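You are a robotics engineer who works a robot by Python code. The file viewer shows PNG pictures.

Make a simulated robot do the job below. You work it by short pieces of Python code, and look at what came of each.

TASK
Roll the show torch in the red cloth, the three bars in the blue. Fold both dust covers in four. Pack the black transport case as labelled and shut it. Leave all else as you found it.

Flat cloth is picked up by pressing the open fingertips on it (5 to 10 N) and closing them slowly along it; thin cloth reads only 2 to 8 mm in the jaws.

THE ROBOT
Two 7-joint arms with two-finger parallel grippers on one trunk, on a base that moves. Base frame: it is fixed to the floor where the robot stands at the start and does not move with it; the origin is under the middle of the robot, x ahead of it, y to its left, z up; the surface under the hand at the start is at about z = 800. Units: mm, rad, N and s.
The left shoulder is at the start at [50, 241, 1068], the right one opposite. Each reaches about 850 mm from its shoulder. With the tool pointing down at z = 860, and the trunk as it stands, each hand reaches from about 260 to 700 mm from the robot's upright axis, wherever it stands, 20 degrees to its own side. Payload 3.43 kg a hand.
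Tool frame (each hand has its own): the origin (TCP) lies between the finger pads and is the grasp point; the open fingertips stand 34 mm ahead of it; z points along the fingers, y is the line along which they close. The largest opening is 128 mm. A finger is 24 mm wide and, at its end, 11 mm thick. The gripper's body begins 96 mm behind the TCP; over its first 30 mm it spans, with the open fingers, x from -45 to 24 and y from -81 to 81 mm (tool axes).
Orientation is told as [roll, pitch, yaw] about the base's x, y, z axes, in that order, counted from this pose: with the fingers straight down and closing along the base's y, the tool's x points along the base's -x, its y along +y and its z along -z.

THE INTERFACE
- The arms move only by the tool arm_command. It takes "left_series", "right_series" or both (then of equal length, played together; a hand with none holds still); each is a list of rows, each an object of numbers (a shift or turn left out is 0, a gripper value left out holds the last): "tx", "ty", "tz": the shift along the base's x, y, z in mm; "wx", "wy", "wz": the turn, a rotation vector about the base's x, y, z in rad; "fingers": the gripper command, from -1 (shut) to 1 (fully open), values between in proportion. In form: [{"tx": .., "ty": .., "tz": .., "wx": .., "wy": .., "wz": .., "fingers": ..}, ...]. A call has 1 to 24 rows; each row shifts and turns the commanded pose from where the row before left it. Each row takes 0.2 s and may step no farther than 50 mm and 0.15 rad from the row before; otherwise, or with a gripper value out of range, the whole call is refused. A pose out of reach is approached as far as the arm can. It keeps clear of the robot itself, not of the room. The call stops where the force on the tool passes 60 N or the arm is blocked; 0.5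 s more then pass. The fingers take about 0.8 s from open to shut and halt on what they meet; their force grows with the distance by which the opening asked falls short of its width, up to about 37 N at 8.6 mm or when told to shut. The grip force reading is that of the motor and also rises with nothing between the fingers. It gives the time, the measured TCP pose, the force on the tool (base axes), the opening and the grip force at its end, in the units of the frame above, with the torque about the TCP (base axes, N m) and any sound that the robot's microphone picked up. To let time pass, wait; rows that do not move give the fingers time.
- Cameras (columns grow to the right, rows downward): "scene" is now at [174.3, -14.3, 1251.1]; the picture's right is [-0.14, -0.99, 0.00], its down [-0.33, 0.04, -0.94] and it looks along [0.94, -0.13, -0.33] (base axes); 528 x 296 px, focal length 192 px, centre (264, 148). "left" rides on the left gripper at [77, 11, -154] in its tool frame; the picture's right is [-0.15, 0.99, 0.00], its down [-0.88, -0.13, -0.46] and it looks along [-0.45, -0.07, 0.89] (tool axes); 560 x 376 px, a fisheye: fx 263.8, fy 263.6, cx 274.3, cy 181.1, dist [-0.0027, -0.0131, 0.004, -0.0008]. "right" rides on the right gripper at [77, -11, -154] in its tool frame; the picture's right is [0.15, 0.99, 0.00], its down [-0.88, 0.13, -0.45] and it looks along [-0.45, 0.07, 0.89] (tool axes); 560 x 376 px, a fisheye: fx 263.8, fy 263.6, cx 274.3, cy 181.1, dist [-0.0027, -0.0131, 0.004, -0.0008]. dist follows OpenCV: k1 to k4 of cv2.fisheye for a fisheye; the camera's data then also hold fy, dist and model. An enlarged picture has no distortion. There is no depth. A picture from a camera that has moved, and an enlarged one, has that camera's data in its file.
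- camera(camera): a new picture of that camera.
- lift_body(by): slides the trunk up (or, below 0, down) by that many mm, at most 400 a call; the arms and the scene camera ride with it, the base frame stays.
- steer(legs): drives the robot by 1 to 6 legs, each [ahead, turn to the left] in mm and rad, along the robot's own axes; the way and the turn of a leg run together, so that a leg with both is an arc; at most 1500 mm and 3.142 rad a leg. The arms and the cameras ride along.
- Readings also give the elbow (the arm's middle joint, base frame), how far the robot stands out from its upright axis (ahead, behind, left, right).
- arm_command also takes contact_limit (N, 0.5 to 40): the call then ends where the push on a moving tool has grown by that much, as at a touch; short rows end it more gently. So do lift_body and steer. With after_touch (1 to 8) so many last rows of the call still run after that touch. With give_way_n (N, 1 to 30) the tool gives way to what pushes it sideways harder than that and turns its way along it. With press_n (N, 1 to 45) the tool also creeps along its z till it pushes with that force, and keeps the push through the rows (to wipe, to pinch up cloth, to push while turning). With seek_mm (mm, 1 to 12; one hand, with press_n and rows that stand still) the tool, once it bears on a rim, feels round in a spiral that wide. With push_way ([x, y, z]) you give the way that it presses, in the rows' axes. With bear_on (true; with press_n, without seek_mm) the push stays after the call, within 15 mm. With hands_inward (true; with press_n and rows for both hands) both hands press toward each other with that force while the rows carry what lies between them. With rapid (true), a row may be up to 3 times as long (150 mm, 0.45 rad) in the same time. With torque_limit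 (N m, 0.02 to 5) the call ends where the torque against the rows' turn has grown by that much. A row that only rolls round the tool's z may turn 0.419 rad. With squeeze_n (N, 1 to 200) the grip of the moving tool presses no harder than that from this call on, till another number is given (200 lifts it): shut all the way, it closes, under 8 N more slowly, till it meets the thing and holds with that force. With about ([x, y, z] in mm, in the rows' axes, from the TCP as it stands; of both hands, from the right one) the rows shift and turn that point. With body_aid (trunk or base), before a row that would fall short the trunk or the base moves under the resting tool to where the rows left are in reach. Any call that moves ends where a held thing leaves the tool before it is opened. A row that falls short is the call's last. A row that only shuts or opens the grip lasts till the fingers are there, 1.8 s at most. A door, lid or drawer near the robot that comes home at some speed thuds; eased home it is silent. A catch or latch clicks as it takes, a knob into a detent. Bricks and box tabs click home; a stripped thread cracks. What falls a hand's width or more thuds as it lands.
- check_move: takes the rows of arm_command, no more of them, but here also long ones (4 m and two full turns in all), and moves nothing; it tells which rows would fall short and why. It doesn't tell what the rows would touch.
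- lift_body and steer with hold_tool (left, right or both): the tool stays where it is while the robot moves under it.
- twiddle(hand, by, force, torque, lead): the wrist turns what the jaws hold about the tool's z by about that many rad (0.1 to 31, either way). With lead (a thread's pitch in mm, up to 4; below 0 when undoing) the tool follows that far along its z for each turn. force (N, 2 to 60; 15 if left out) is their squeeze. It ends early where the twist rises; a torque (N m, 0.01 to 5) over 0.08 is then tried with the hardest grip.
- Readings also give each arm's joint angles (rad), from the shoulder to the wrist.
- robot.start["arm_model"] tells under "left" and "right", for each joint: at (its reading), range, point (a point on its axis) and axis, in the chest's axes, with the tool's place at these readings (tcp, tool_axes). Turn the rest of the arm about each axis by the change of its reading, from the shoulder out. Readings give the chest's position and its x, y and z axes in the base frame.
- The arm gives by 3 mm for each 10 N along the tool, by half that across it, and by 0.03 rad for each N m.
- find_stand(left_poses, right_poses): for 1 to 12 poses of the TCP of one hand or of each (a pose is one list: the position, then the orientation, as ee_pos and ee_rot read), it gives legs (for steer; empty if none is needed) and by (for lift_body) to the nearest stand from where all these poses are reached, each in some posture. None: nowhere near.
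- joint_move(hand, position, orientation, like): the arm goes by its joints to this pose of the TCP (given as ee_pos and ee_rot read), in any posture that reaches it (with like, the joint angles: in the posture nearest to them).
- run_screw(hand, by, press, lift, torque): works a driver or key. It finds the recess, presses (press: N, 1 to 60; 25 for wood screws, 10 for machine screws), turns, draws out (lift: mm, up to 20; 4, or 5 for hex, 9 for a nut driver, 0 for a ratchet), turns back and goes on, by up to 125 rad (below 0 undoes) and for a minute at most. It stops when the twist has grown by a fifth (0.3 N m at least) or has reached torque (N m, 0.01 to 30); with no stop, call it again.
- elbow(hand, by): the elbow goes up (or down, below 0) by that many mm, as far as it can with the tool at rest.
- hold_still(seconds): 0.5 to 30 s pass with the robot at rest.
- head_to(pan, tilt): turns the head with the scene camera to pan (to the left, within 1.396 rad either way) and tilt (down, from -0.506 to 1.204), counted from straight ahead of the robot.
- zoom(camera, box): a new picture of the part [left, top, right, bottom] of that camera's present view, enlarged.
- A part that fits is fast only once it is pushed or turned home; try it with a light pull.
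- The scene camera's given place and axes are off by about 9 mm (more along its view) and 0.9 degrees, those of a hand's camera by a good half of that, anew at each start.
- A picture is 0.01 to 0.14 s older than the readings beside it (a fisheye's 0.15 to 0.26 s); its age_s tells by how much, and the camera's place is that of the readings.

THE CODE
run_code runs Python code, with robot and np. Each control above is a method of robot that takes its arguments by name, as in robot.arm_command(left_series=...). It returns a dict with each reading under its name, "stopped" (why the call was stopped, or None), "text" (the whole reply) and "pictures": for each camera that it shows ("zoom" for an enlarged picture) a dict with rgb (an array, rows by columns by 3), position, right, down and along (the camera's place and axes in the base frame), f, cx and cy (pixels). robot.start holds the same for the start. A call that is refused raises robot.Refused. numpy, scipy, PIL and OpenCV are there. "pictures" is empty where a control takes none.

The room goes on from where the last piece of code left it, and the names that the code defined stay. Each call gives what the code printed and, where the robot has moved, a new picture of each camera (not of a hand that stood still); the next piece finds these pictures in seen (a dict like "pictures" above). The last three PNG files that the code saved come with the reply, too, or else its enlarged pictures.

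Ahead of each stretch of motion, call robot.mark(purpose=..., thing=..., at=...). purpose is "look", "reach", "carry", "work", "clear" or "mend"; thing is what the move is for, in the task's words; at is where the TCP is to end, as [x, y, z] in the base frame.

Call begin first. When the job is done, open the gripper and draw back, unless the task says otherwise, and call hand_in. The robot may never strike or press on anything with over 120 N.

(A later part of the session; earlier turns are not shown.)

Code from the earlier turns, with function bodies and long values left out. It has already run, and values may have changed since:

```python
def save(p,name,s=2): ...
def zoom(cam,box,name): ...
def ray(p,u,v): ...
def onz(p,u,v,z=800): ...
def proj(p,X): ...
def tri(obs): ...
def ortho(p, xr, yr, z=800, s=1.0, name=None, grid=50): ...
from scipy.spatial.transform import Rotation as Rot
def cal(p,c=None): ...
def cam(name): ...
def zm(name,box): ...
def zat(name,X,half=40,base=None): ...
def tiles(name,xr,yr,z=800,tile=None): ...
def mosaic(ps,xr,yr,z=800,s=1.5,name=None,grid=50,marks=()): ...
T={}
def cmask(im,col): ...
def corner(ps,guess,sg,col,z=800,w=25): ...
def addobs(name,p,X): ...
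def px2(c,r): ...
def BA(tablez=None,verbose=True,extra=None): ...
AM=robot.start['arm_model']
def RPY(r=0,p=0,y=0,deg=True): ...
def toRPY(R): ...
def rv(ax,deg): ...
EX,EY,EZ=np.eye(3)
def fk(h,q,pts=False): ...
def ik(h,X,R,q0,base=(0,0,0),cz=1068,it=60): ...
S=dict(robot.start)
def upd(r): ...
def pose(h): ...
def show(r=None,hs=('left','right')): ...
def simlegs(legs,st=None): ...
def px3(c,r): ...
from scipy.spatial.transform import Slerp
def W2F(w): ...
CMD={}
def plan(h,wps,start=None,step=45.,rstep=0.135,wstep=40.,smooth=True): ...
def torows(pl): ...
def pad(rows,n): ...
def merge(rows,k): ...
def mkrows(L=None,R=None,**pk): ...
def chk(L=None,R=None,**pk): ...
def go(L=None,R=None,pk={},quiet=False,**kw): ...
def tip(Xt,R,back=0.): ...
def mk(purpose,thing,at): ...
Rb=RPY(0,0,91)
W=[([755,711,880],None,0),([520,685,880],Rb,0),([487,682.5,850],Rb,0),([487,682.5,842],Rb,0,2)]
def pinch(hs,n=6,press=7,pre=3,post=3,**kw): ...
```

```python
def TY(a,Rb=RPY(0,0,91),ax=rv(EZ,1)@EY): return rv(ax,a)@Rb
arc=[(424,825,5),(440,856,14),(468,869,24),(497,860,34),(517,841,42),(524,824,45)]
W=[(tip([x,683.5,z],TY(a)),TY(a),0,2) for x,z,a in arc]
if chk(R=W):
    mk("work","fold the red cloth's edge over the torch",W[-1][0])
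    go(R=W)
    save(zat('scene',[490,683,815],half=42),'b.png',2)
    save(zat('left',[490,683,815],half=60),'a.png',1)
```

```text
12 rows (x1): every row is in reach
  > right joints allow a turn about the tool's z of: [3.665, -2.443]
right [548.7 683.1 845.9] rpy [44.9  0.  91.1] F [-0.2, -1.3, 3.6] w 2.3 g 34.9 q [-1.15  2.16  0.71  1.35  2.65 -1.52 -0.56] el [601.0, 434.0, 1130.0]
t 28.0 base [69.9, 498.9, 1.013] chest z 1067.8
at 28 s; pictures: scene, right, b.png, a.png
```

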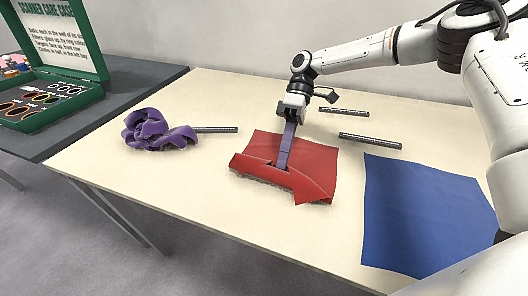

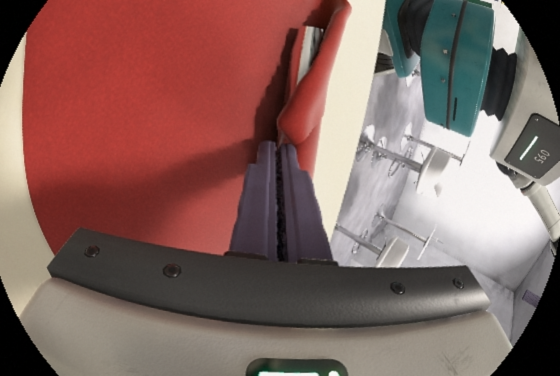

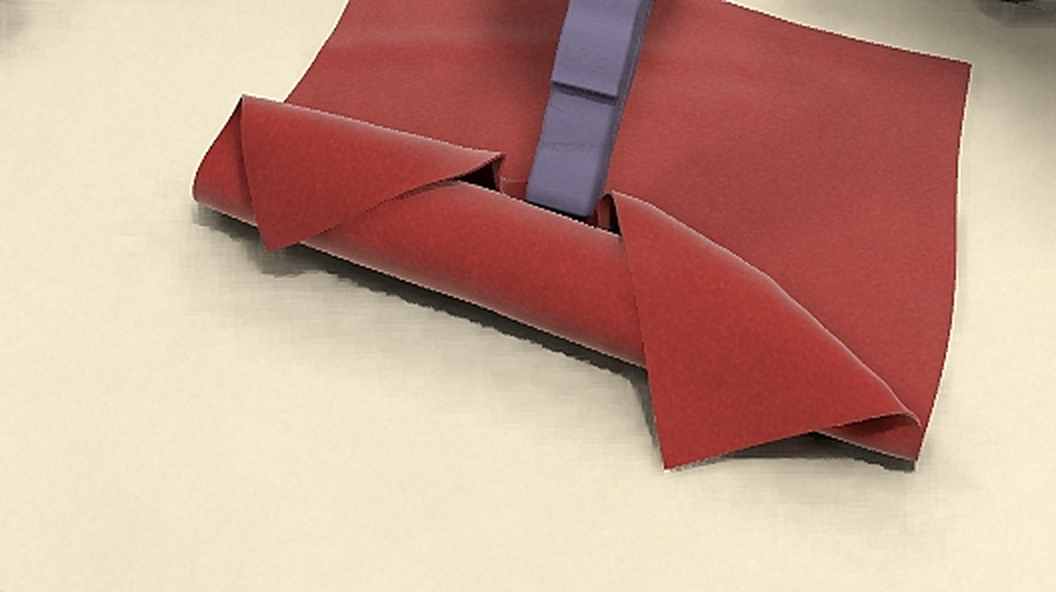

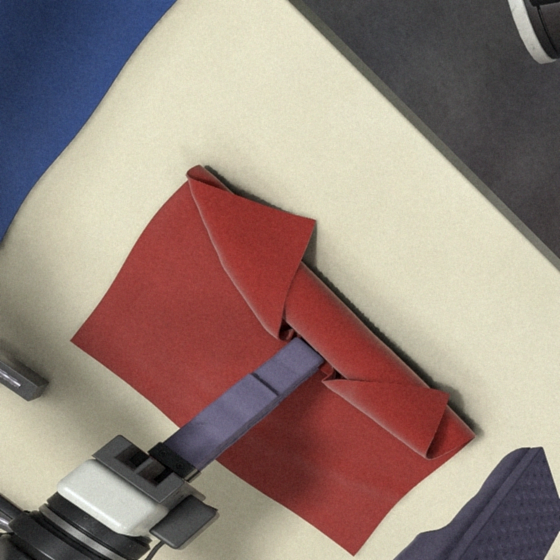

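```python
mk("clear","red cloth's edge",tip([535,683,850],TY(35)))
W=[(tip([527,683.5,822],TY(45)),TY(45),14,2),(tip([538,683.5,845],TY(38)),TY(38),20,2)]
go(R=W,quiet=True)
mk("reach","show torch in the red cloth",tip([482,683,852],TY(-15)))
W=[(tip([515,683.5,862],TY(12)),TY(12),45),(tip([486,683.5,856],TY(-15)),TY(-15),58)]
go(R=W)
save(zat('scene',[490,683,815],half=42),'b.png',2)
save(zat('left',[490,683,815],half=60),'a.png',1)
```

```text
> right joints allow a turn about the tool's z of: [2.269, -3.665]
right [477.  683.1 889.9] rpy [-15.   -0.3  90.6] F [1.1, -2.0, 0.6] w 57.4 g 0.0 q [-0.61  2.44  0.66  2.27  1.8  -1.19  0.65] el [540.0, 447.0, 1260.0]
t 31.8 base [69.8, 498.9, 1.013] chest z 1069.0
at 32 s; pictures: scene, right, b.png, a.png
```

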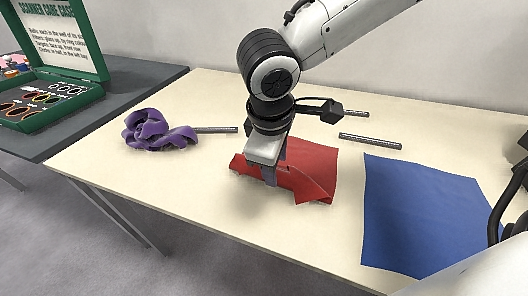

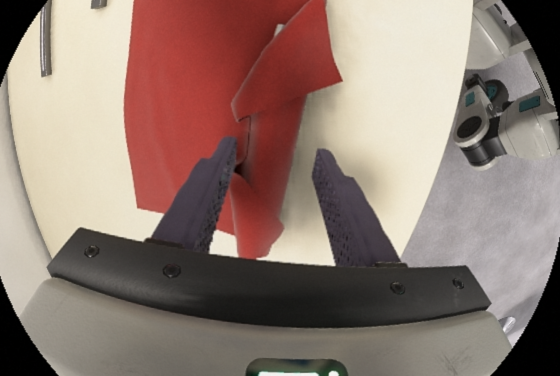

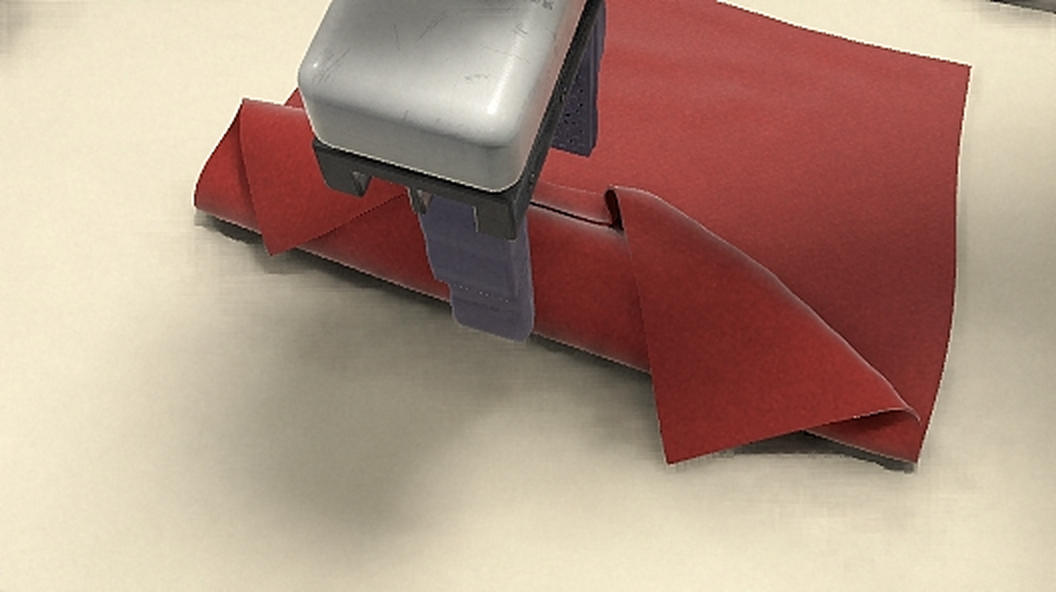

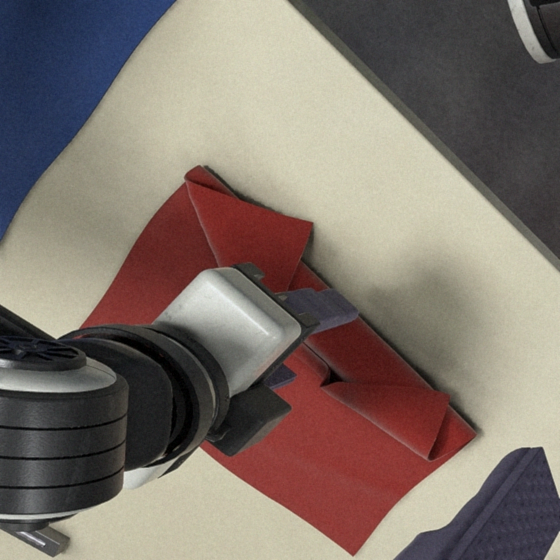

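```python
T['t']=tiles('right',(420,580),(540,830),z=820); mosaic(T['t'],(400,600),(530,840),z=820,s=3.5,name='a.png',grid=20)
save(zm('right',[200,0,380,180]),'b.png',1)
```

```text
at 32 s; pictures: a.png, b.png
```

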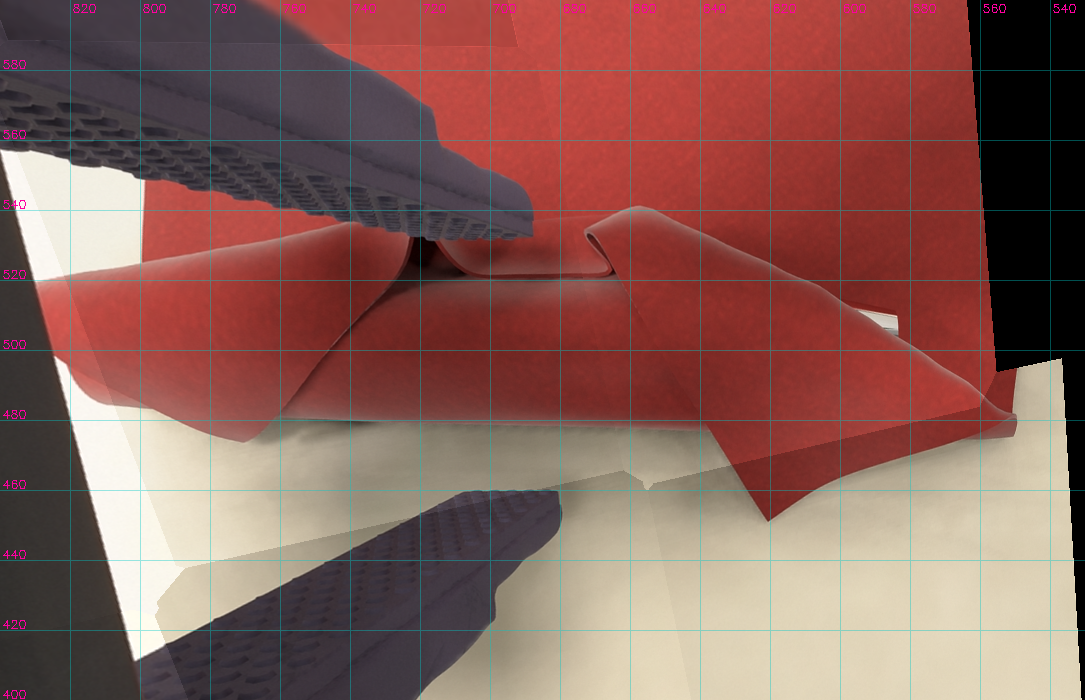

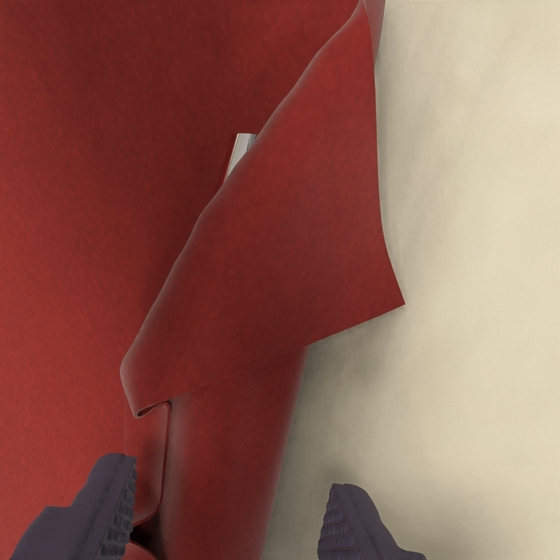

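```python
def palmR(s,yaw=1.):
    c,sn=np.cos(np.radians(s)),np.sin(np.radians(s))
    return rv(EZ,yaw)@np.array([[sn,0,cos_] for cos_ in [c]]+[[0,-1,0],[c,0,-sn]])
def palm(C,r,a,s=20,yaw=1.,off=0):
    R=palmR(s,yaw); return np.array(C,float)+R[:,0]*(r+12+off)+R[:,2]*(a-34)
Rp=palmR(20); print(np.linalg.det(Rp),np.degrees(toRPY(Rp)))
X0=palm([499.5,683,820.5],19.5,6,off=25); X1=palm([499.5,683,820.5],19.5,6); X2=palm([587,684.5,820.5],19.5,92)
print(X0,X1,X2)
RW=[([560,670,900],RPY(0,0,93),52),([850,565,900],RPY(0,0,98.4),46),([888.5,553,870],RPY(0,0,98.4),46)]
LW=[([400,740,1000],None,None),(X0,Rp,90)]
Rl=pose('left')[1]; Rm=Slerp([0,1],Rot.from_matrix([Rl,Rp]))(0.75).as_matrix()
LW=[([390,730,1000],Rm,100),(X0,Rp,90)]
chk(L=LW+[(X1,Rp,90),(X2,Rp,90)],R=RW)
q=S['left_joint angles']; pl=plan('left',LW+[(X1,Rp,90),(X2,Rp,90)])
for x,r_ in zip(pl[0][::3],pl[1][::3]):
    q,e1,e2=ik('left',x,r_,q,S['robot x, y, heading']); print(x.round(0),q.round(2),round(e1,1),round(e2,1))
```

```text
1.0000000000000002 [   0.   70. -179.]
[492.51380891 682.87805558 883.16919709] [483.96460761 682.72882872 859.67688157] [652.2658647  685.63921991 830.26314924]
23 rows (x1): left hand would fall short: row 16, 17, 18, 19, 20, 21, 22, 23 (row 16: the arm would meet the robot's body; short by 16.0 mm and 0.052 rad; no clear posture reaches the last pose from here; with body_aid the robot looks for a place from which the rows are in reach)
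right hand would fall short: row 11 (row 11: joint 1 at its end (1 is at the shoulder); short by 12.0 mm and 0.0 rad; another posture of the arm reaches the last pose; with body_aid the robot looks for a place from which the rows are in reach)
[ 172.  859. 1253.] [ 2.74  0.24 -2.01  1.11  2.63 -2.01  0.86] 0.1 0.0
[ 223.  829. 1194.] [ 2.69  0.3  -2.05  1.33  2.8  -1.67  1.24] 0.0 0.0
[ 273.  799. 1136.] [ 2.62  0.38 -2.06  1.6   2.86 -1.25  1.58] 0.0 0.0
[ 323.  770. 1078.] [ 2.54  0.4  -2.08  1.86  2.86 -0.73  1.88] 0.0 0.0
[ 373.  740. 1019.] [ 2.48  0.27 -2.16  2.07  2.86 -0.12  2.18] 0.0 0.0
[431. 711. 953.] [ 2.43 -0.12 -2.28  2.09  2.86  0.5   2.6 ] 0.0 0.0
[493. 683. 883.] [ 2.16 -0.4  -2.4   1.86  2.86  0.84  2.85] 18.5 7.0
[568. 684. 845.] [ 1.76 -0.4  -2.32  1.46  2.86  0.68  2.52] 15.7 6.8
at 32 s; pictures: scene
```

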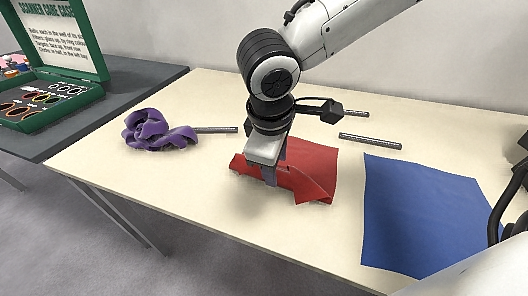

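```python
Rb=RPY(0,0,91); U=np.array([np.cos(np.radians(1)),np.sin(np.radians(1)),0])
def stroke_rows(r=19.5,flat=28,ph=30,n=8,frac=1.):
    ph=np.radians(ph); D=flat+2*r*ph; out=[]
    for d in np.linspace(0,D*frac,n+1):
        if d<r*ph: f=d/r-ph; rel=-flat/2+r*np.sin(f)
        elif d<r*ph+flat: f=0; rel=d-r*ph-flat/2
        else: f=(d-r*ph-flat)/r; rel=flat/2+r*np.sin(f)
        out.append((d+rel,r*(np.cos(f)-1)))
    return np.array(out),D*frac
def stroke(C,top,frac=1.,press=6):
    pr,D=stroke_rows(frac=frac,n=max(3,int(round(8*frac))))
    st=np.array([C[0],C[1],top+34])+U*pr[0,0]+EZ*(pr[0,1]+1.5)
    mk("work","roll the show torch in the red cloth",st+U*(pr[-1,0]-pr[0,0]))
    go(R=[(st+EZ*9,Rb,10),(st,Rb,10)],quiet=True)
    rows=[dict(fingers=W2F(10))]*2+[dict(tx=float(a*U[0]),ty=float(a*U[1]),tz=float(b)) for a,b in np.diff(pr,axis=0)]
    r=upd(robot.arm_command(right_series=rows,press_n=press)); show(r,['right'])
    return np.array([C[0],C[1],0])+U*D
C=stroke([499.5,683],837.7); print(C)
save(zat('scene',[540,683,815],half=42),'b.png',2)
save(zm('right',[180,0,380,200]),'a.png',1)
```

```text
> right joints allow a turn about the tool's z of: [3.142, -3.142]
right [571.  684.2 866.3] rpy [ 0.2  0.2 91.2] F [-3.3, -1.5, 6.8] w 9.5 g 0.1 q [-0.76  2.14  0.65  1.91  1.9  -1.27  0.08] el [584.0, 397.0, 1186.0]
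t 35.4 base [69.8, 498.9, 1.013] chest z 1068.6
[547.91297759 683.84505167   0.        ]
at 35 s; pictures: scene, right, b.png, a.png
```

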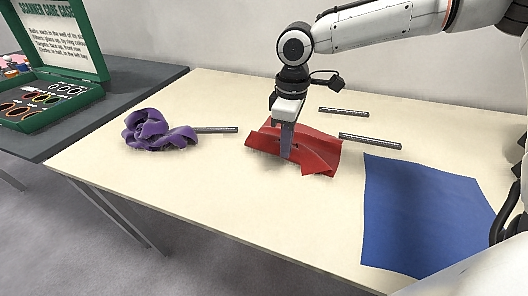

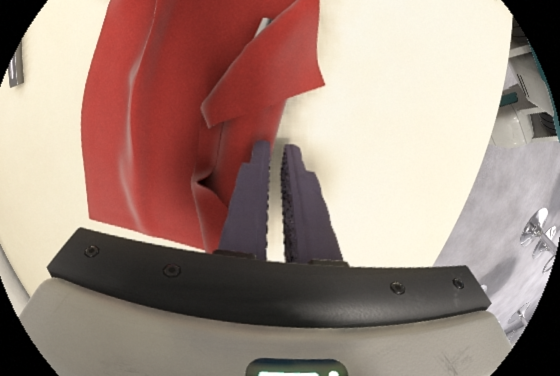

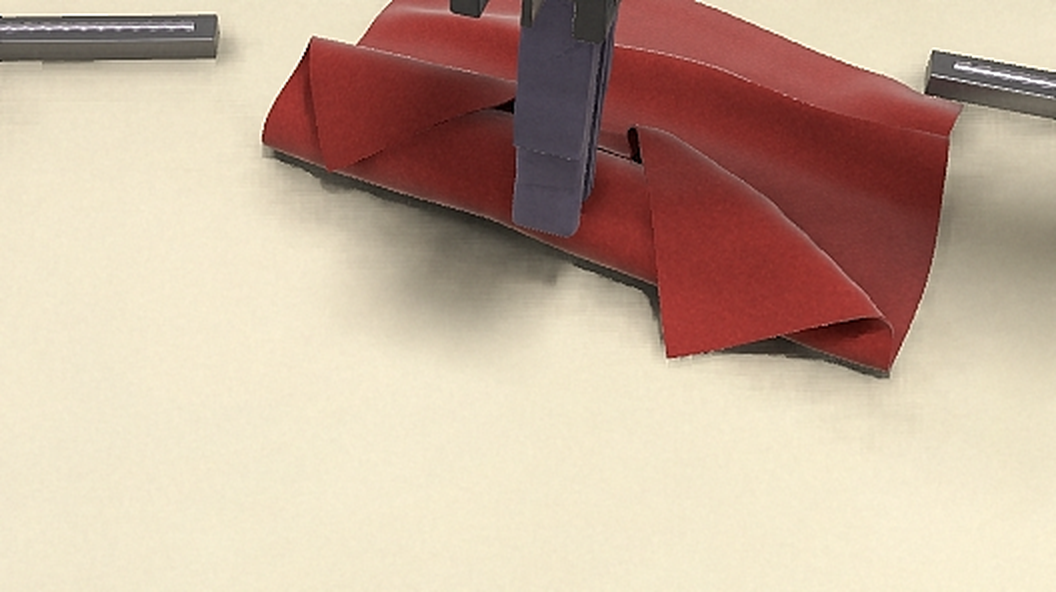

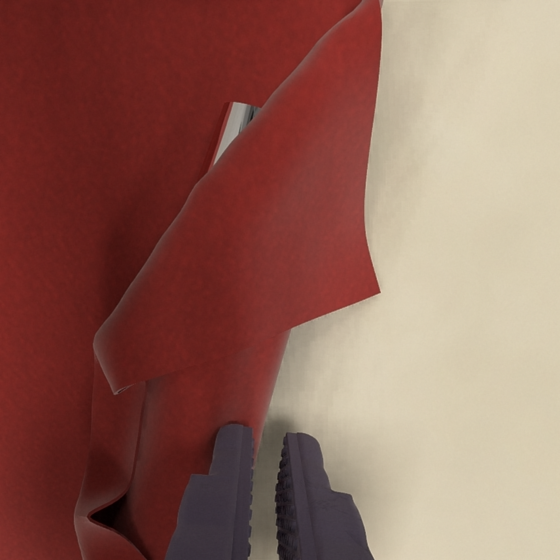

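```python
T['t']=tiles('right',(520,760),(540,830),z=820); mosaic(T['t'],(520,760),(530,840),z=820,s=3,name='a.png',grid=20)
T['u']=tiles('left',(520,760),(540,830),z=801); mosaic(T['u'],(520,760),(530,840),z=801,s=3,name='b.png',grid=20)
```

```text
at 35 s; pictures: a.png, b.png
```

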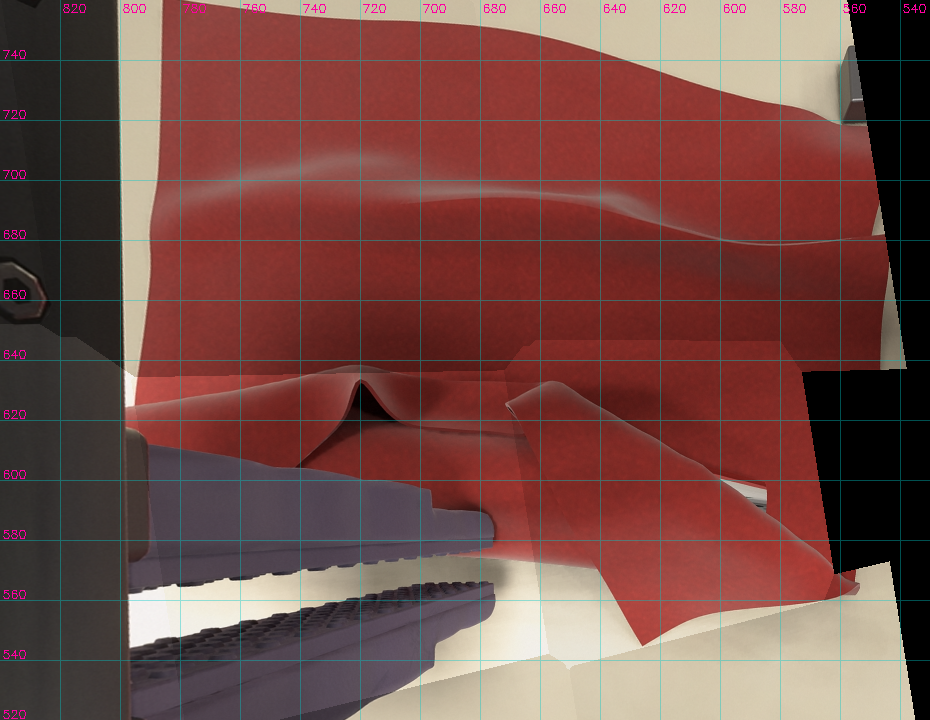

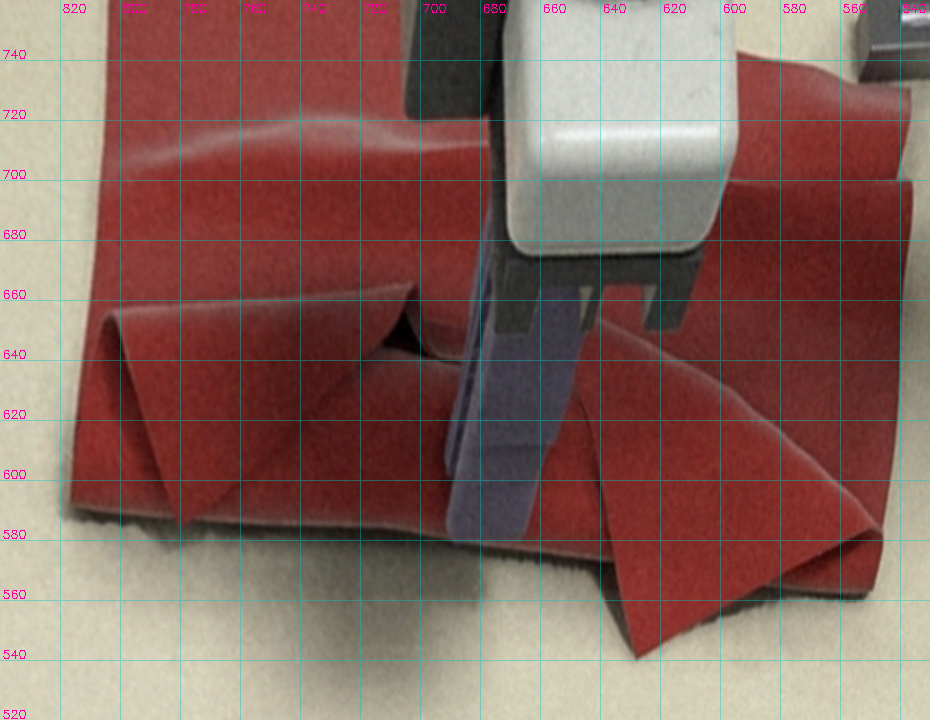

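```python
def RT(yaw,tilt):
    "fingers close across a roll that lies along y (turned by yaw-90); tilt>0: hand on the far side"
    return rv(rv(EZ,yaw-90)@EY,tilt)@RPY(0,0,yaw)
def axisgrip(C,R,e=7,side=0):
    "TCP so that the point C lies e behind the fingertips"
    return np.array(C,float)-R[:,2]*(34-e)+R[:,1]*side
C=np.array([595.5,683,819.5]); R1=RT(85,-16)
mk("mend","grip the red roll",axisgrip(C,R1))
W=[([573,684,888],RT(88,-6),30,2),(axisgrip(C,R1,e=-24),R1,54,2),(axisgrip(C,R1),R1,54,3)]
R2=RT(90,24)
W2=[(axisgrip([580,683,826],RT(87,5)),RT(87,5),0),(axisgrip([520,683,825],R2),R2,0,3),(axisgrip([485,683,821.5],R2),R2,0,3)]
if chk(R=W+W2):
    go(R=W)
    r=upd(robot.arm_command(right_series=[dict(fingers=-1)])); CMD['right']=0; show(r,['right'])
    if S['right_width']>30:
        mk("mend","turn the red roll and draw its tail flat",W2[-1][0])
        go(R=W2)
    save(zat('scene',[540,683,815],half=50),'b.png',2)
    save(zm('right',[180,0,380,200]),'a.png',1)
```

```text
16 rows (x1): every row is in reach
  > right joints allow a turn about the tool's z of: [2.618, -3.316]
right [589.1 682.9 843.5] rpy [-15.7  -0.1  85.2] F [0.7, -2.2, 2.8] w 53.6 g 0.1 q [-0.76  2.26  0.55  2.03  1.61 -1.19  0.46] el [576.0, 424.0, 1205.0]
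t 37.4 base [69.8, 498.9, 1.013] chest z 1068.7
  > right joints allow a turn about the tool's z of: [2.618, -3.316]
right [589.6 683.1 842.9] rpy [-16.1   0.1  85.1] F [0.9, 0.1, 3.6] w 36.1 g 36.8 q [-0.76  2.26  0.55  2.03  1.61 -1.19  0.47] el [576.0, 426.0, 1206.0]
t 38.6 base [69.8, 498.9, 1.013] chest z 1068.6
  > right joints allow a turn about the tool's z of: [3.491, -2.967]
right [495.8 682.8 845.7] rpy [24.2  0.  89.9] F [-0.5, -0.1, -2.0] w 35.3 g 33.6 q [-0.91  2.09  0.7   1.86  2.26 -1.23 -0.08] el [594.0, 398.1, 1158.0]
t 40.9 base [69.8, 498.9, 1.013] chest z 1068.6
at 41 s; pictures: scene, right, b.png, a.png
```

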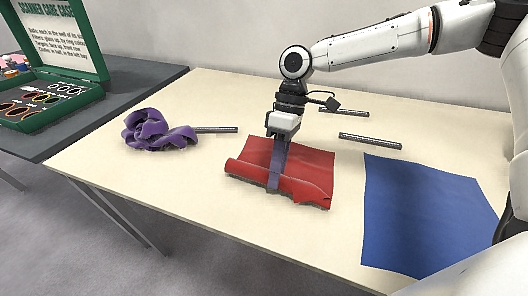

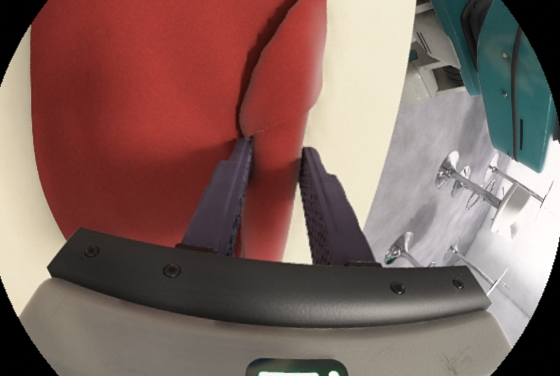

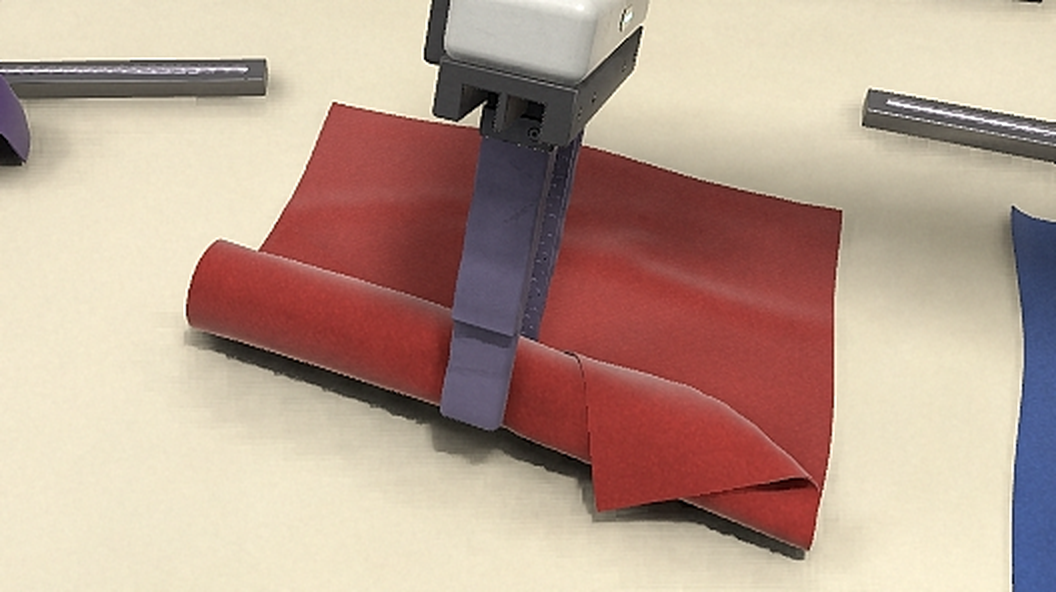

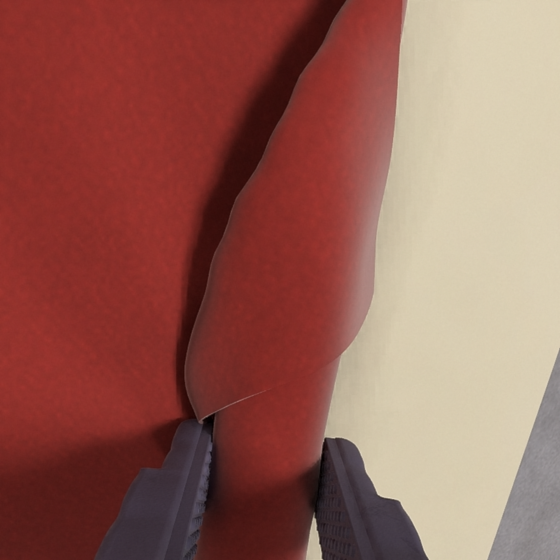

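```python
mosaic(T['R1'],(540,700),(840,1080),z=812,s=4,name='a.png',grid=20)
T['u']=tiles('scene',(700,930),(350,680),z=812); mosaic(T['u'],(700,930),(350,680),z=812,s=3.3,name='b.png',grid=20)
```

```text
at 41 s; pictures: a.png, b.png
```

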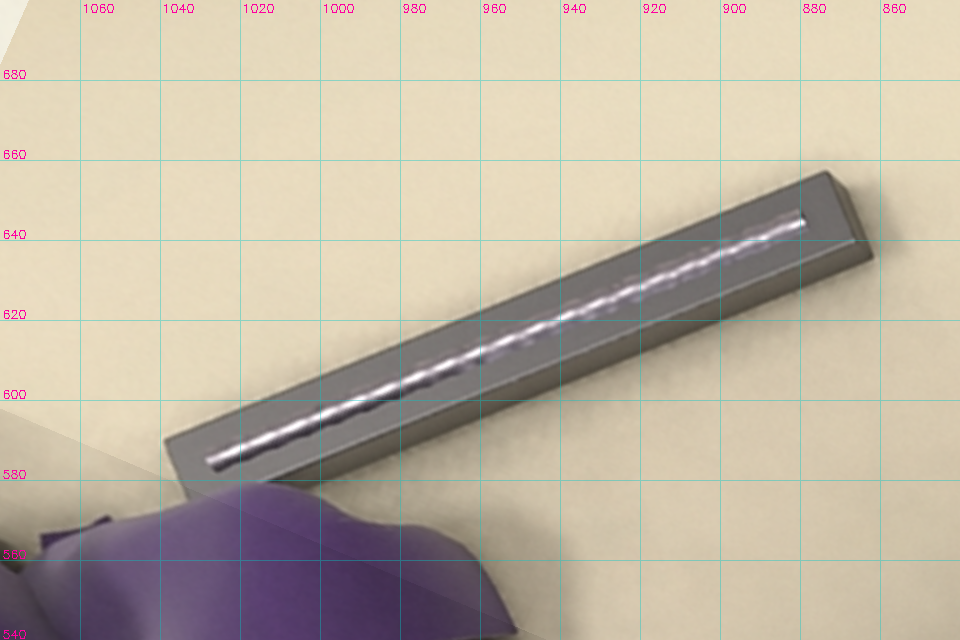

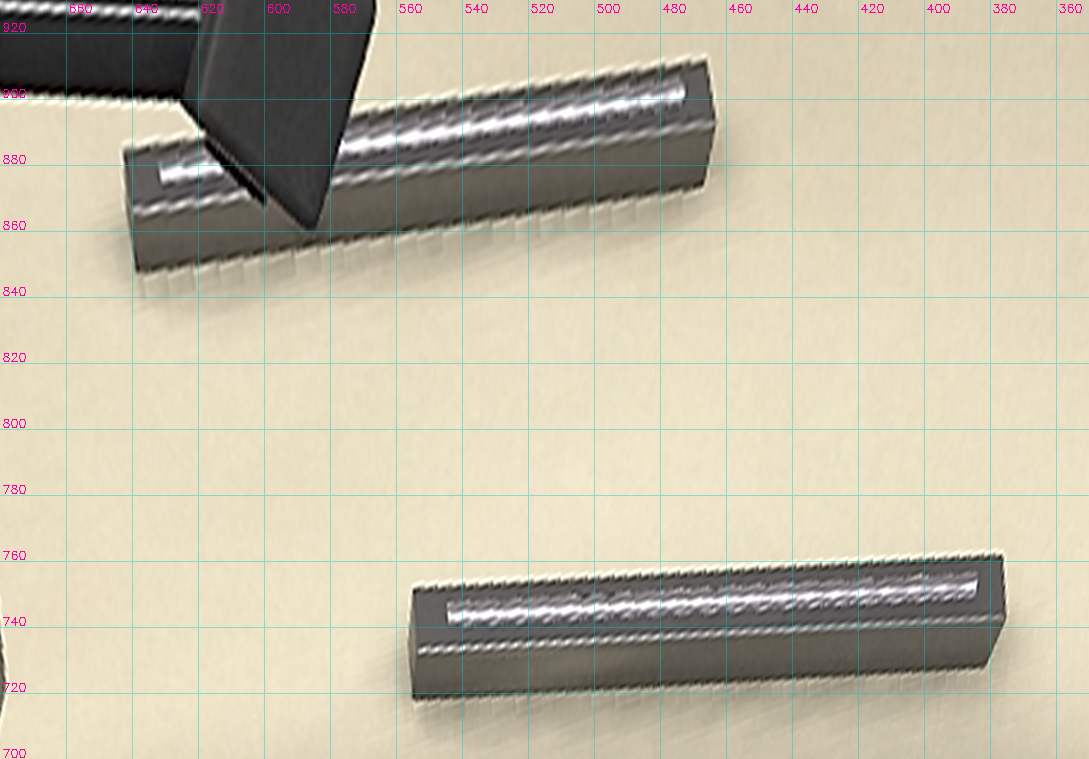

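```python
def RB(yaw,lean=0):
    "fingers close across a bar; lean>0: hand leans toward the bar's -y end"
    R=RPY(0,0,yaw); return rv(R[:,1],-lean)@R
print(RB(90,10)[:,2])
def nrm(yaw): return np.array([np.cos(np.radians(yaw-90)),np.sin(np.radians(yaw-90)),0])
B3=np.array([615.2,952.8,0]);B2=np.array([888.7,553,0]);B1=np.array([747.5,466,0])
R3=RB(112.1,10); Rr=RT(90,24)
Wrel=[(axisgrip([484,683,824.5],Rr),Rr,48,2),(axisgrip([487,683,858],RT(92,18)),RT(92,18),52,2)]
Wb3=[(tip(B3+[-10,-30,850],R3),R3,40),(tip(B3+[0,0,830],R3),R3,38),(tip(B3+[0,0,804.5],R3),R3,38,2)]
R3b=RB(98.4,10); P3=B2-nrm(98.4)*37
Wc=[(tip(B3+[15,-25,825],R3),R3,0),(tip(P3+[-15,15,835],R3b),R3b,0),(tip(P3+[0,0,805],R3b),R3b,0,2)]
R2=RB(98.4,0); P2=B2-nrm(98.4)*18.5
Wd=[(tip(P2+[0,0,825],R2),R2,70),(tip(P2+[0,0,803],R2),R2,70)]
chk(R=Wrel+Wb3); chk(R=Wrel+Wb3+Wc+Wd)
```

```text
[ 3.85576410e-17  1.73648178e-01 -9.84807753e-01]
13 rows (x1): right hand would fall short: row 9, 10, 11, 13 (row 9: joint 1, 2 at its end (1 is at the shoulder); short by 11.0 mm and 0.017 rad; another posture of the arm reaches the last pose; with body_aid the robot looks for a place from which the rows are in reach)
29 rows (x2): right hand would fall short: row 5, 6, 7, 8 (row 5: joint 1, 2 at its end (1 is at the shoulder); short by 54.0 mm and 0.105 rad; another posture of the arm reaches the last pose; with body_aid the robot looks for a place from which the rows are in reach)
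at 41 s; pictures: scene
```

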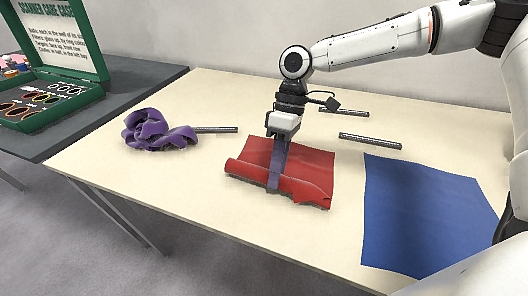

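```python
def tobase(x):
    b=S['robot x, y, heading']; return rv(EZ,np.degrees(b[2]))@x+np.array([b[0],b[1],S['chest position'][2]])
def sols(h,X,R,n=60,base=None,cz=None,seed=0):
    rng=np.random.default_rng(seed); lo,hi=np.array(AM[h]['range']).T; out=[]
    base=S['robot x, y, heading'] if base is None else base; cz=cz or S['chest position'][2]
    for i in range(n):
        q,e1,e2=ik(h,X,R,rng.uniform(lo,hi),base,cz,it=80)
        if e1<1 and e2<0.5: out.append(q)
    return out
def margin(h,q): lo,hi=np.array(AM[h]['range']).T; return np.minimum(q-lo,hi-q).min()
Xh=tip(B2+[-8,0,850],R2)
q0,_,_=ik('right',*Wrel[-1][:2],S['right_joint angles'],S['robot x, y, heading'])
print(q0.round(2))
for q in sorted([q for q in sols('right',Xh,R2,120) if q[1]<1.57],key=lambda q:q[2]):
    pts=[fk('right',q0+(q-q0)*t,True) for t in np.linspace(0,1,21)]
    xs=np.array([tobase(p[0]) for p in pts]); a=Wrel[-1][0]; d=(Xh-a)/np.linalg.norm(Xh-a)
    dev=np.linalg.norm(np.cross(xs-a,d),axis=1).max()
    print(q.round(2),'el',tobase(pts[-1][2][3][0]).round(0),'dev',round(dev),'zmin',xs[:,2].min().round(),'zmax',xs[:,2].max().round())
```

```text
[-0.8   2.14  0.72  1.92  2.22 -1.29  0.01]
[ 1.99  0.95 -2.52  0.54 -0.94  1.49  1.88] el [ 604.  435. 1131.] dev 157 zmin 800.0 zmax 950.0
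[ 1.99  0.96 -2.5   0.54  2.19 -1.5  -1.26] el [ 605.  434. 1131.] dev 169 zmin 722.0 zmax 895.0
[ 1.98  0.97 -2.46  0.55  2.15 -1.5  -1.25] el [ 605.  433. 1129.] dev 164 zmin 727.0 zmax 896.0
[ 1.94  0.99 -2.29  0.54  2.02 -1.54 -1.23] el [ 607.  429. 1122.] dev 150 zmin 742.0 zmax 901.0
[ 1.76  1.04 -1.75  0.54  1.64 -1.64 -1.21] el [ 610.  424. 1098.] dev 111 zmin 785.0 zmax 917.0
[ 1.66  1.04 -1.48  0.54 -1.69  1.69  1.93] el [ 611.  425. 1086.] dev 257 zmin 857.0 zmax 1126.0
[ 1.64  1.04 -1.44  0.54  1.43 -1.7  -1.21] el [ 611.  425. 1084.] dev 93 zmin 807.0 zmax 928.0
[ 1.62  1.04 -1.38  0.54  1.38 -1.71 -1.21] el [ 611.  426. 1081.] dev 89 zmin 812.0 zmax 930.0
[ 1.6   1.03 -1.32  0.54 -1.8   1.72  1.93] el [ 611.  426. 1079.] dev 280 zmin 863.0 zmax 1151.0
[ 1.5   1.01 -1.01  0.54 -2.03  1.78  1.91] el [ 611.  432. 1066.] dev 322 zmin 868.0 zmax 1195.0
[ 1.42  0.98 -0.77  0.54  0.93 -1.83 -1.26] el [ 610.  438. 1055.] dev 80 zmin 845.0 zmax 961.0
[ 1.4   0.96 -0.67  0.54  0.85 -1.84 -1.27] el [ 610.  441. 1052.] dev 85 zmin 849.0 zmax 966.0
[ 1.39  0.96 -0.64  0.54  0.82 -1.85 -1.28] el [ 610.  443. 1051.] dev 87 zmin 850.0 zmax 969.0
[ 1.38  0.95 -0.61  0.55  0.8  -1.85 -1.28] el [ 610.  443. 1050.] dev 89 zmin 851.0 zmax 970.0
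[ 1.37  0.94 -0.54  0.54 -2.4   1.86  1.84] el [ 609.  446. 1047.] dev 382 zmin 874.0 zmax 1259.0
[ 1.36  0.93 -0.49  0.54  0.69 -1.87 -1.31] el [ 609.  448. 1045.] dev 98 zmin 855.0 zmax 978.0
[ 1.35  0.92 -0.44  0.54  0.64 -1.88 -1.32] el [ 608.  451. 1043.] dev 102 zmin 856.0 zmax 983.0
[ 1.35  0.91 -0.41  0.54 -2.52  1.88  1.82] el [ 608.  452. 1043.] dev 399 zmin 876.0 zmax 1277.0
[ 1.32  0.86 -0.17  0.54 -2.76  1.91  1.76] el [ 606.  464. 1037.] dev 430 zmin 877.0 zmax 1309.0
[ 1.39  0.63  0.66  0.54 -0.58 -1.89 -1.63] el [ 593.  517. 1042.] dev 241 zmin 855.0 zmax 1111.0
[1.47 0.57 0.92 0.54 2.24 1.83 1.44] el [ 588.  531. 1054.] dev 605 zmin 863.0 zmax 1465.0
[ 1.47  0.57  0.93  0.54 -0.91 -1.83 -1.7 ] el [ 588.  532. 1055.] dev 297 zmin 845.0 zmax 1158.0
[ 1.47  0.57  0.95  0.54 -0.93 -1.83 -1.7 ] el [ 587.  533. 1056.] dev 300 zmin 844.0 zmax 1161.0
[1.48 0.57 0.96 0.54 2.19 1.82 1.44] el [ 587.  533. 1057.] dev 612 zmin 861.0 zmax 1470.0
[1.5  0.55 1.03 0.54 2.11 1.8  1.42] el [ 586.  536. 1061.] dev 624 zmin 858.0 zmax 1479.0
[1.54 0.54 1.16 0.54 1.95 1.76 1.41] el [ 585.  540. 1070.] dev 648 zmin 850.0 zmax 1495.0
[1.54 0.53 1.16 0.54 1.95 1.76 1.4 ] el [ 584.  541. 1070.] dev 649 zmin 850.0 zmax 1495.0
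[1.63 0.51 1.4  0.54 1.67 1.69 1.39] el [ 582.  544. 1087.] dev 692 zmin 834.0 zmax 1521.0
[1.66 0.51 1.48 0.54 1.58 1.66 1.39] el [ 582.  545. 1093.] dev 706 zmin 829.0 zmax 1529.0
[1.66 0.51 1.49 0.54 1.56 1.66 1.38] el [ 581.  545. 1094.] dev 709 zmin 827.0 zmax 1531.0
[1.68 0.51 1.54 0.54 1.5  1.64 1.38] el [ 581.  545. 1098.] dev 717 zmin 824.0 zmax 1535.0
[ 1.75  0.51  1.72  0.54 -1.85 -1.58 -1.75] el [ 580.  543. 1111.] dev 489 zmin 783.0 zmax 1309.0
[ 1.84  0.53  1.97  0.54 -2.15 -1.51 -1.71] el [ 581.  535. 1129.] dev 555 zmin 756.0 zmax 1354.0
[ 1.84  0.53  1.97  0.54 -2.15 -1.51 -1.71] el [ 581.  535. 1129.] dev 555 zmin 755.0 zmax 1354.0
[1.86 0.54 2.03 0.54 0.93 1.49 1.44] el [ 581.  532. 1132.] dev 802 zmin 776.0 zmax 1574.0
[1.87 0.55 2.07 0.54 0.88 1.48 1.45] el [ 581.  530. 1134.] dev 808 zmin 772.0 zmax 1577.0
[ 1.88  0.55  2.1   0.54 -2.3  -1.47 -1.69] el [ 581.  529. 1136.] dev 589 zmin 739.0 zmax 1376.0
[1.89 0.56 2.15 0.54 0.78 1.46 1.47] el [ 582.  526. 1139.] dev 821 zmin 762.0 zmax 1585.0
[1.9  0.56 2.16 0.54 0.77 1.46 1.47] el [ 582.  525. 1139.] dev 823 zmin 760.0 zmax 1586.0
[1.91 0.57 2.21 0.54 0.71 1.45 1.48] el [ 583.  523. 1141.] dev 831 zmin 754.0 zmax 1591.0
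[1.93 0.58 2.26 0.54 0.65 1.44 1.49] el [ 583.  520. 1144.] dev 838 zmin 749.0 zmax 1595.0
[1.94 0.59 2.31 0.54 0.59 1.43 1.51] el [ 584.  517. 1146.] dev 846 zmin 742.0 zmax 1600.0
[2.   0.65 2.56 0.54 0.3  1.39 1.58] el [ 587.  501. 1154.] dev 881 zmin 715.0 zmax 1618.0
[2.   0.65 2.57 0.54 0.29 1.39 1.58] el [ 587.  500. 1154.] dev 881 zmin 714.0 zmax 1618.0
[2.01 0.65 2.57 0.54 0.29 1.39 1.58] el [ 587.  500. 1155.] dev 882 zmin 714.0 zmax 1618.0
[2.01 0.65 2.57 0.54 0.29 1.39 1.58] el [ 587.  500. 1155.] dev 882 zmin 714.0 zmax 1618.0
[2.01 0.65 2.57 0.54 0.29 1.39 1.58] el [ 587.  500. 1154.] dev 882 zmin 714.0 zmax 1618.0
[2.   0.65 2.57 0.54 0.29 1.39 1.58] el [ 587.  500. 1154.] dev 881 zmin 714.0 zmax 1618.0
[2.01 0.65 2.57 0.54 0.29 1.39 1.58] el [ 587.  500. 1154.] dev 881 zmin 714.0 zmax 1618.0
[2.   0.65 2.57 0.54 0.29 1.39 1.58] el [ 587.  500. 1154.] dev 881 zmin 714.0 zmax 1618.0
[2.   0.65 2.57 0.54 0.29 1.39 1.58] el [ 587.  500. 1154.] dev 881 zmin 714.0 zmax 1618.0
[2.   0.65 2.57 0.54 0.29 1.39 1.58] el [ 587.  500. 1154.] dev 881 zmin 714.0 zmax 1618.0
at 41 s; pictures: none, as the robot has not moved
```

```python
Wrel=[(axisgrip([484,683,824.5],Rr),Rr,48,2),(axisgrip([492,681,885],RT(92,18)),RT(92,18),44,3)]
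mk("clear","red roll",Wrel[-1][0])
go(R=Wrel)
Xh=tip(B2+[-5,0,862],R2)
mk("reach","far bar",Xh)
def jm(h,X,R,like=None):
    kw={} if like is None else dict(like=[float(v) for v in like])
    r=upd(robot.joint_move(hand=h,position=[float(v) for v in X],orientation=[float(v) for v in toRPY(R)],**kw)); show(r,[h]); return r
jm('right',Xh,R2,[1.42,0.98,-0.77,0.56,0.93,-1.83,-1.26])
T['t']=tiles('right',(720,930),(370,660),z=812); mosaic(T['t'],(700,930),(350,680),z=812,s=3.3,name='b.png',grid=20)
```

```text
> right joints allow a turn about the tool's z of: [3.316, -3.142]
right [500.7 681.8 910.6] rpy [18.1 -0.2 91.9] F [0.5, -0.2, 0.6] w 45.2 g 0.0 q [-0.75  2.1   0.75  1.89  2.23 -1.38  0.01] el [585.0, 387.0, 1182.0]
t 42.4 base [69.8, 498.9, 1.013] chest z 1069.5
right [883.6 552.7 896.2] rpy [-0.1 -0.2 98.5] F [0.3, -1.0, 2.1] w 45.2 g 0.1 q [ 1.5   0.93 -0.7   0.42  0.79 -1.83 -1.34] el [605.0, 456.0, 1069.0]
t 47.1 base [69.8, 498.9, 1.013] chest z 1068.5
at 47 s; pictures: scene, right, b.png
```

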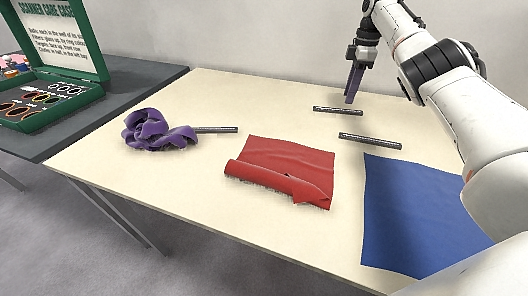

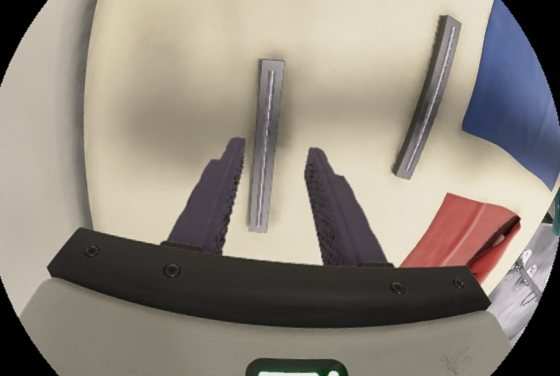

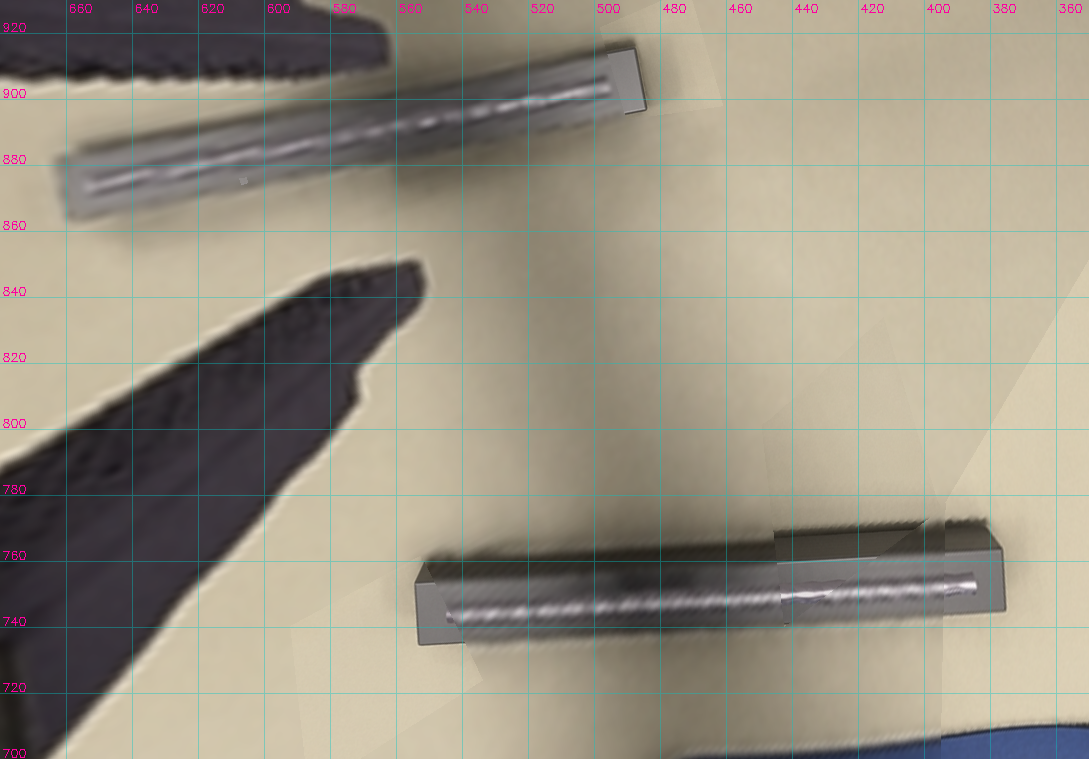

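```python
def shut(h='right',**kw):
    r=upd(robot.arm_command(**{h+'_series':[dict(fingers=-1)]},**kw)); CMD[h]=0; show(r,[h]); return S[h+'_width']
B2=np.array([889.5,573.5,0]); B1=np.array([748.3,465.5,0]); Ra=RB(100.4,9); Rc=RB(93.2,9)
P2=B1+nrm(93.2)*36
Wa=[(tip(B2+[0,0,828],Ra),Ra,40),(tip(B2+[0,0,804.2],Ra),Ra,40,2)]
Wb=[(tip(B2+[-12,-10,822],Ra),Ra,0),(tip(P2+[6,6,822],Rc),Rc,0),(tip(P2+[0,0,804.7],Rc),Rc,0,2)]
Wc=[(None,None,25,2),(tip(P2+[0,0,832],Rc),Rc,25,2)]
if chk(R=Wa+Wb+Wc+Wb3):
    mk("reach","far bar",Wa[-1][0]); go(R=Wa)
    w=shut()
    if 14<w<22:
        mk("carry","far bar next to the near bar",Wb[-1][0]); go(R=Wb)
        save(zm('right',[180,20,380,220]),'a.png',1)
```

```text
28 rows (x2): every row is in reach
  > right joints allow a turn about the tool's z of: [4.538, -1.396]
right [890.1 568.  837.2] rpy [  0.2  -8.8 100.3] F [-1.4, -1.0, 3.5] w 40.3 g 0.0 q [ 1.5   0.86 -0.64  0.13  0.84 -1.62 -1.51] el [602.0, 476.0, 1071.0]
t 48.3 base [69.9, 498.9, 1.013] chest z 1069.3
  > right joints allow a turn about the tool's z of: [4.538, -1.396]
right [889.9 568.3 837.2] rpy [  0.2  -8.8 100.4] F [-2.8, -0.7, 3.8] w 20.1 g 37.4 q [ 1.5   0.86 -0.64  0.13  0.84 -1.62 -1.51] el [602.0, 476.0, 1070.0]
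t 49.0 base [69.8, 498.9, 1.013] chest z 1069.2
  > right joints allow a turn about the tool's z of: [4.014, -2.094]
right [785.1 462.2 838. ] rpy [ 0.  -8.8 93.2] F [-1.9, -1.4, -0.5] w 20.1 g 37.3 q [ 0.57  1.77 -0.77  1.42  1.89 -1.32 -0.93] el [551.0, 244.0, 1115.0]
t 50.8 base [69.8, 498.9, 1.013] chest z 1068.5
at 51 s; pictures: scene, right, a.png
```

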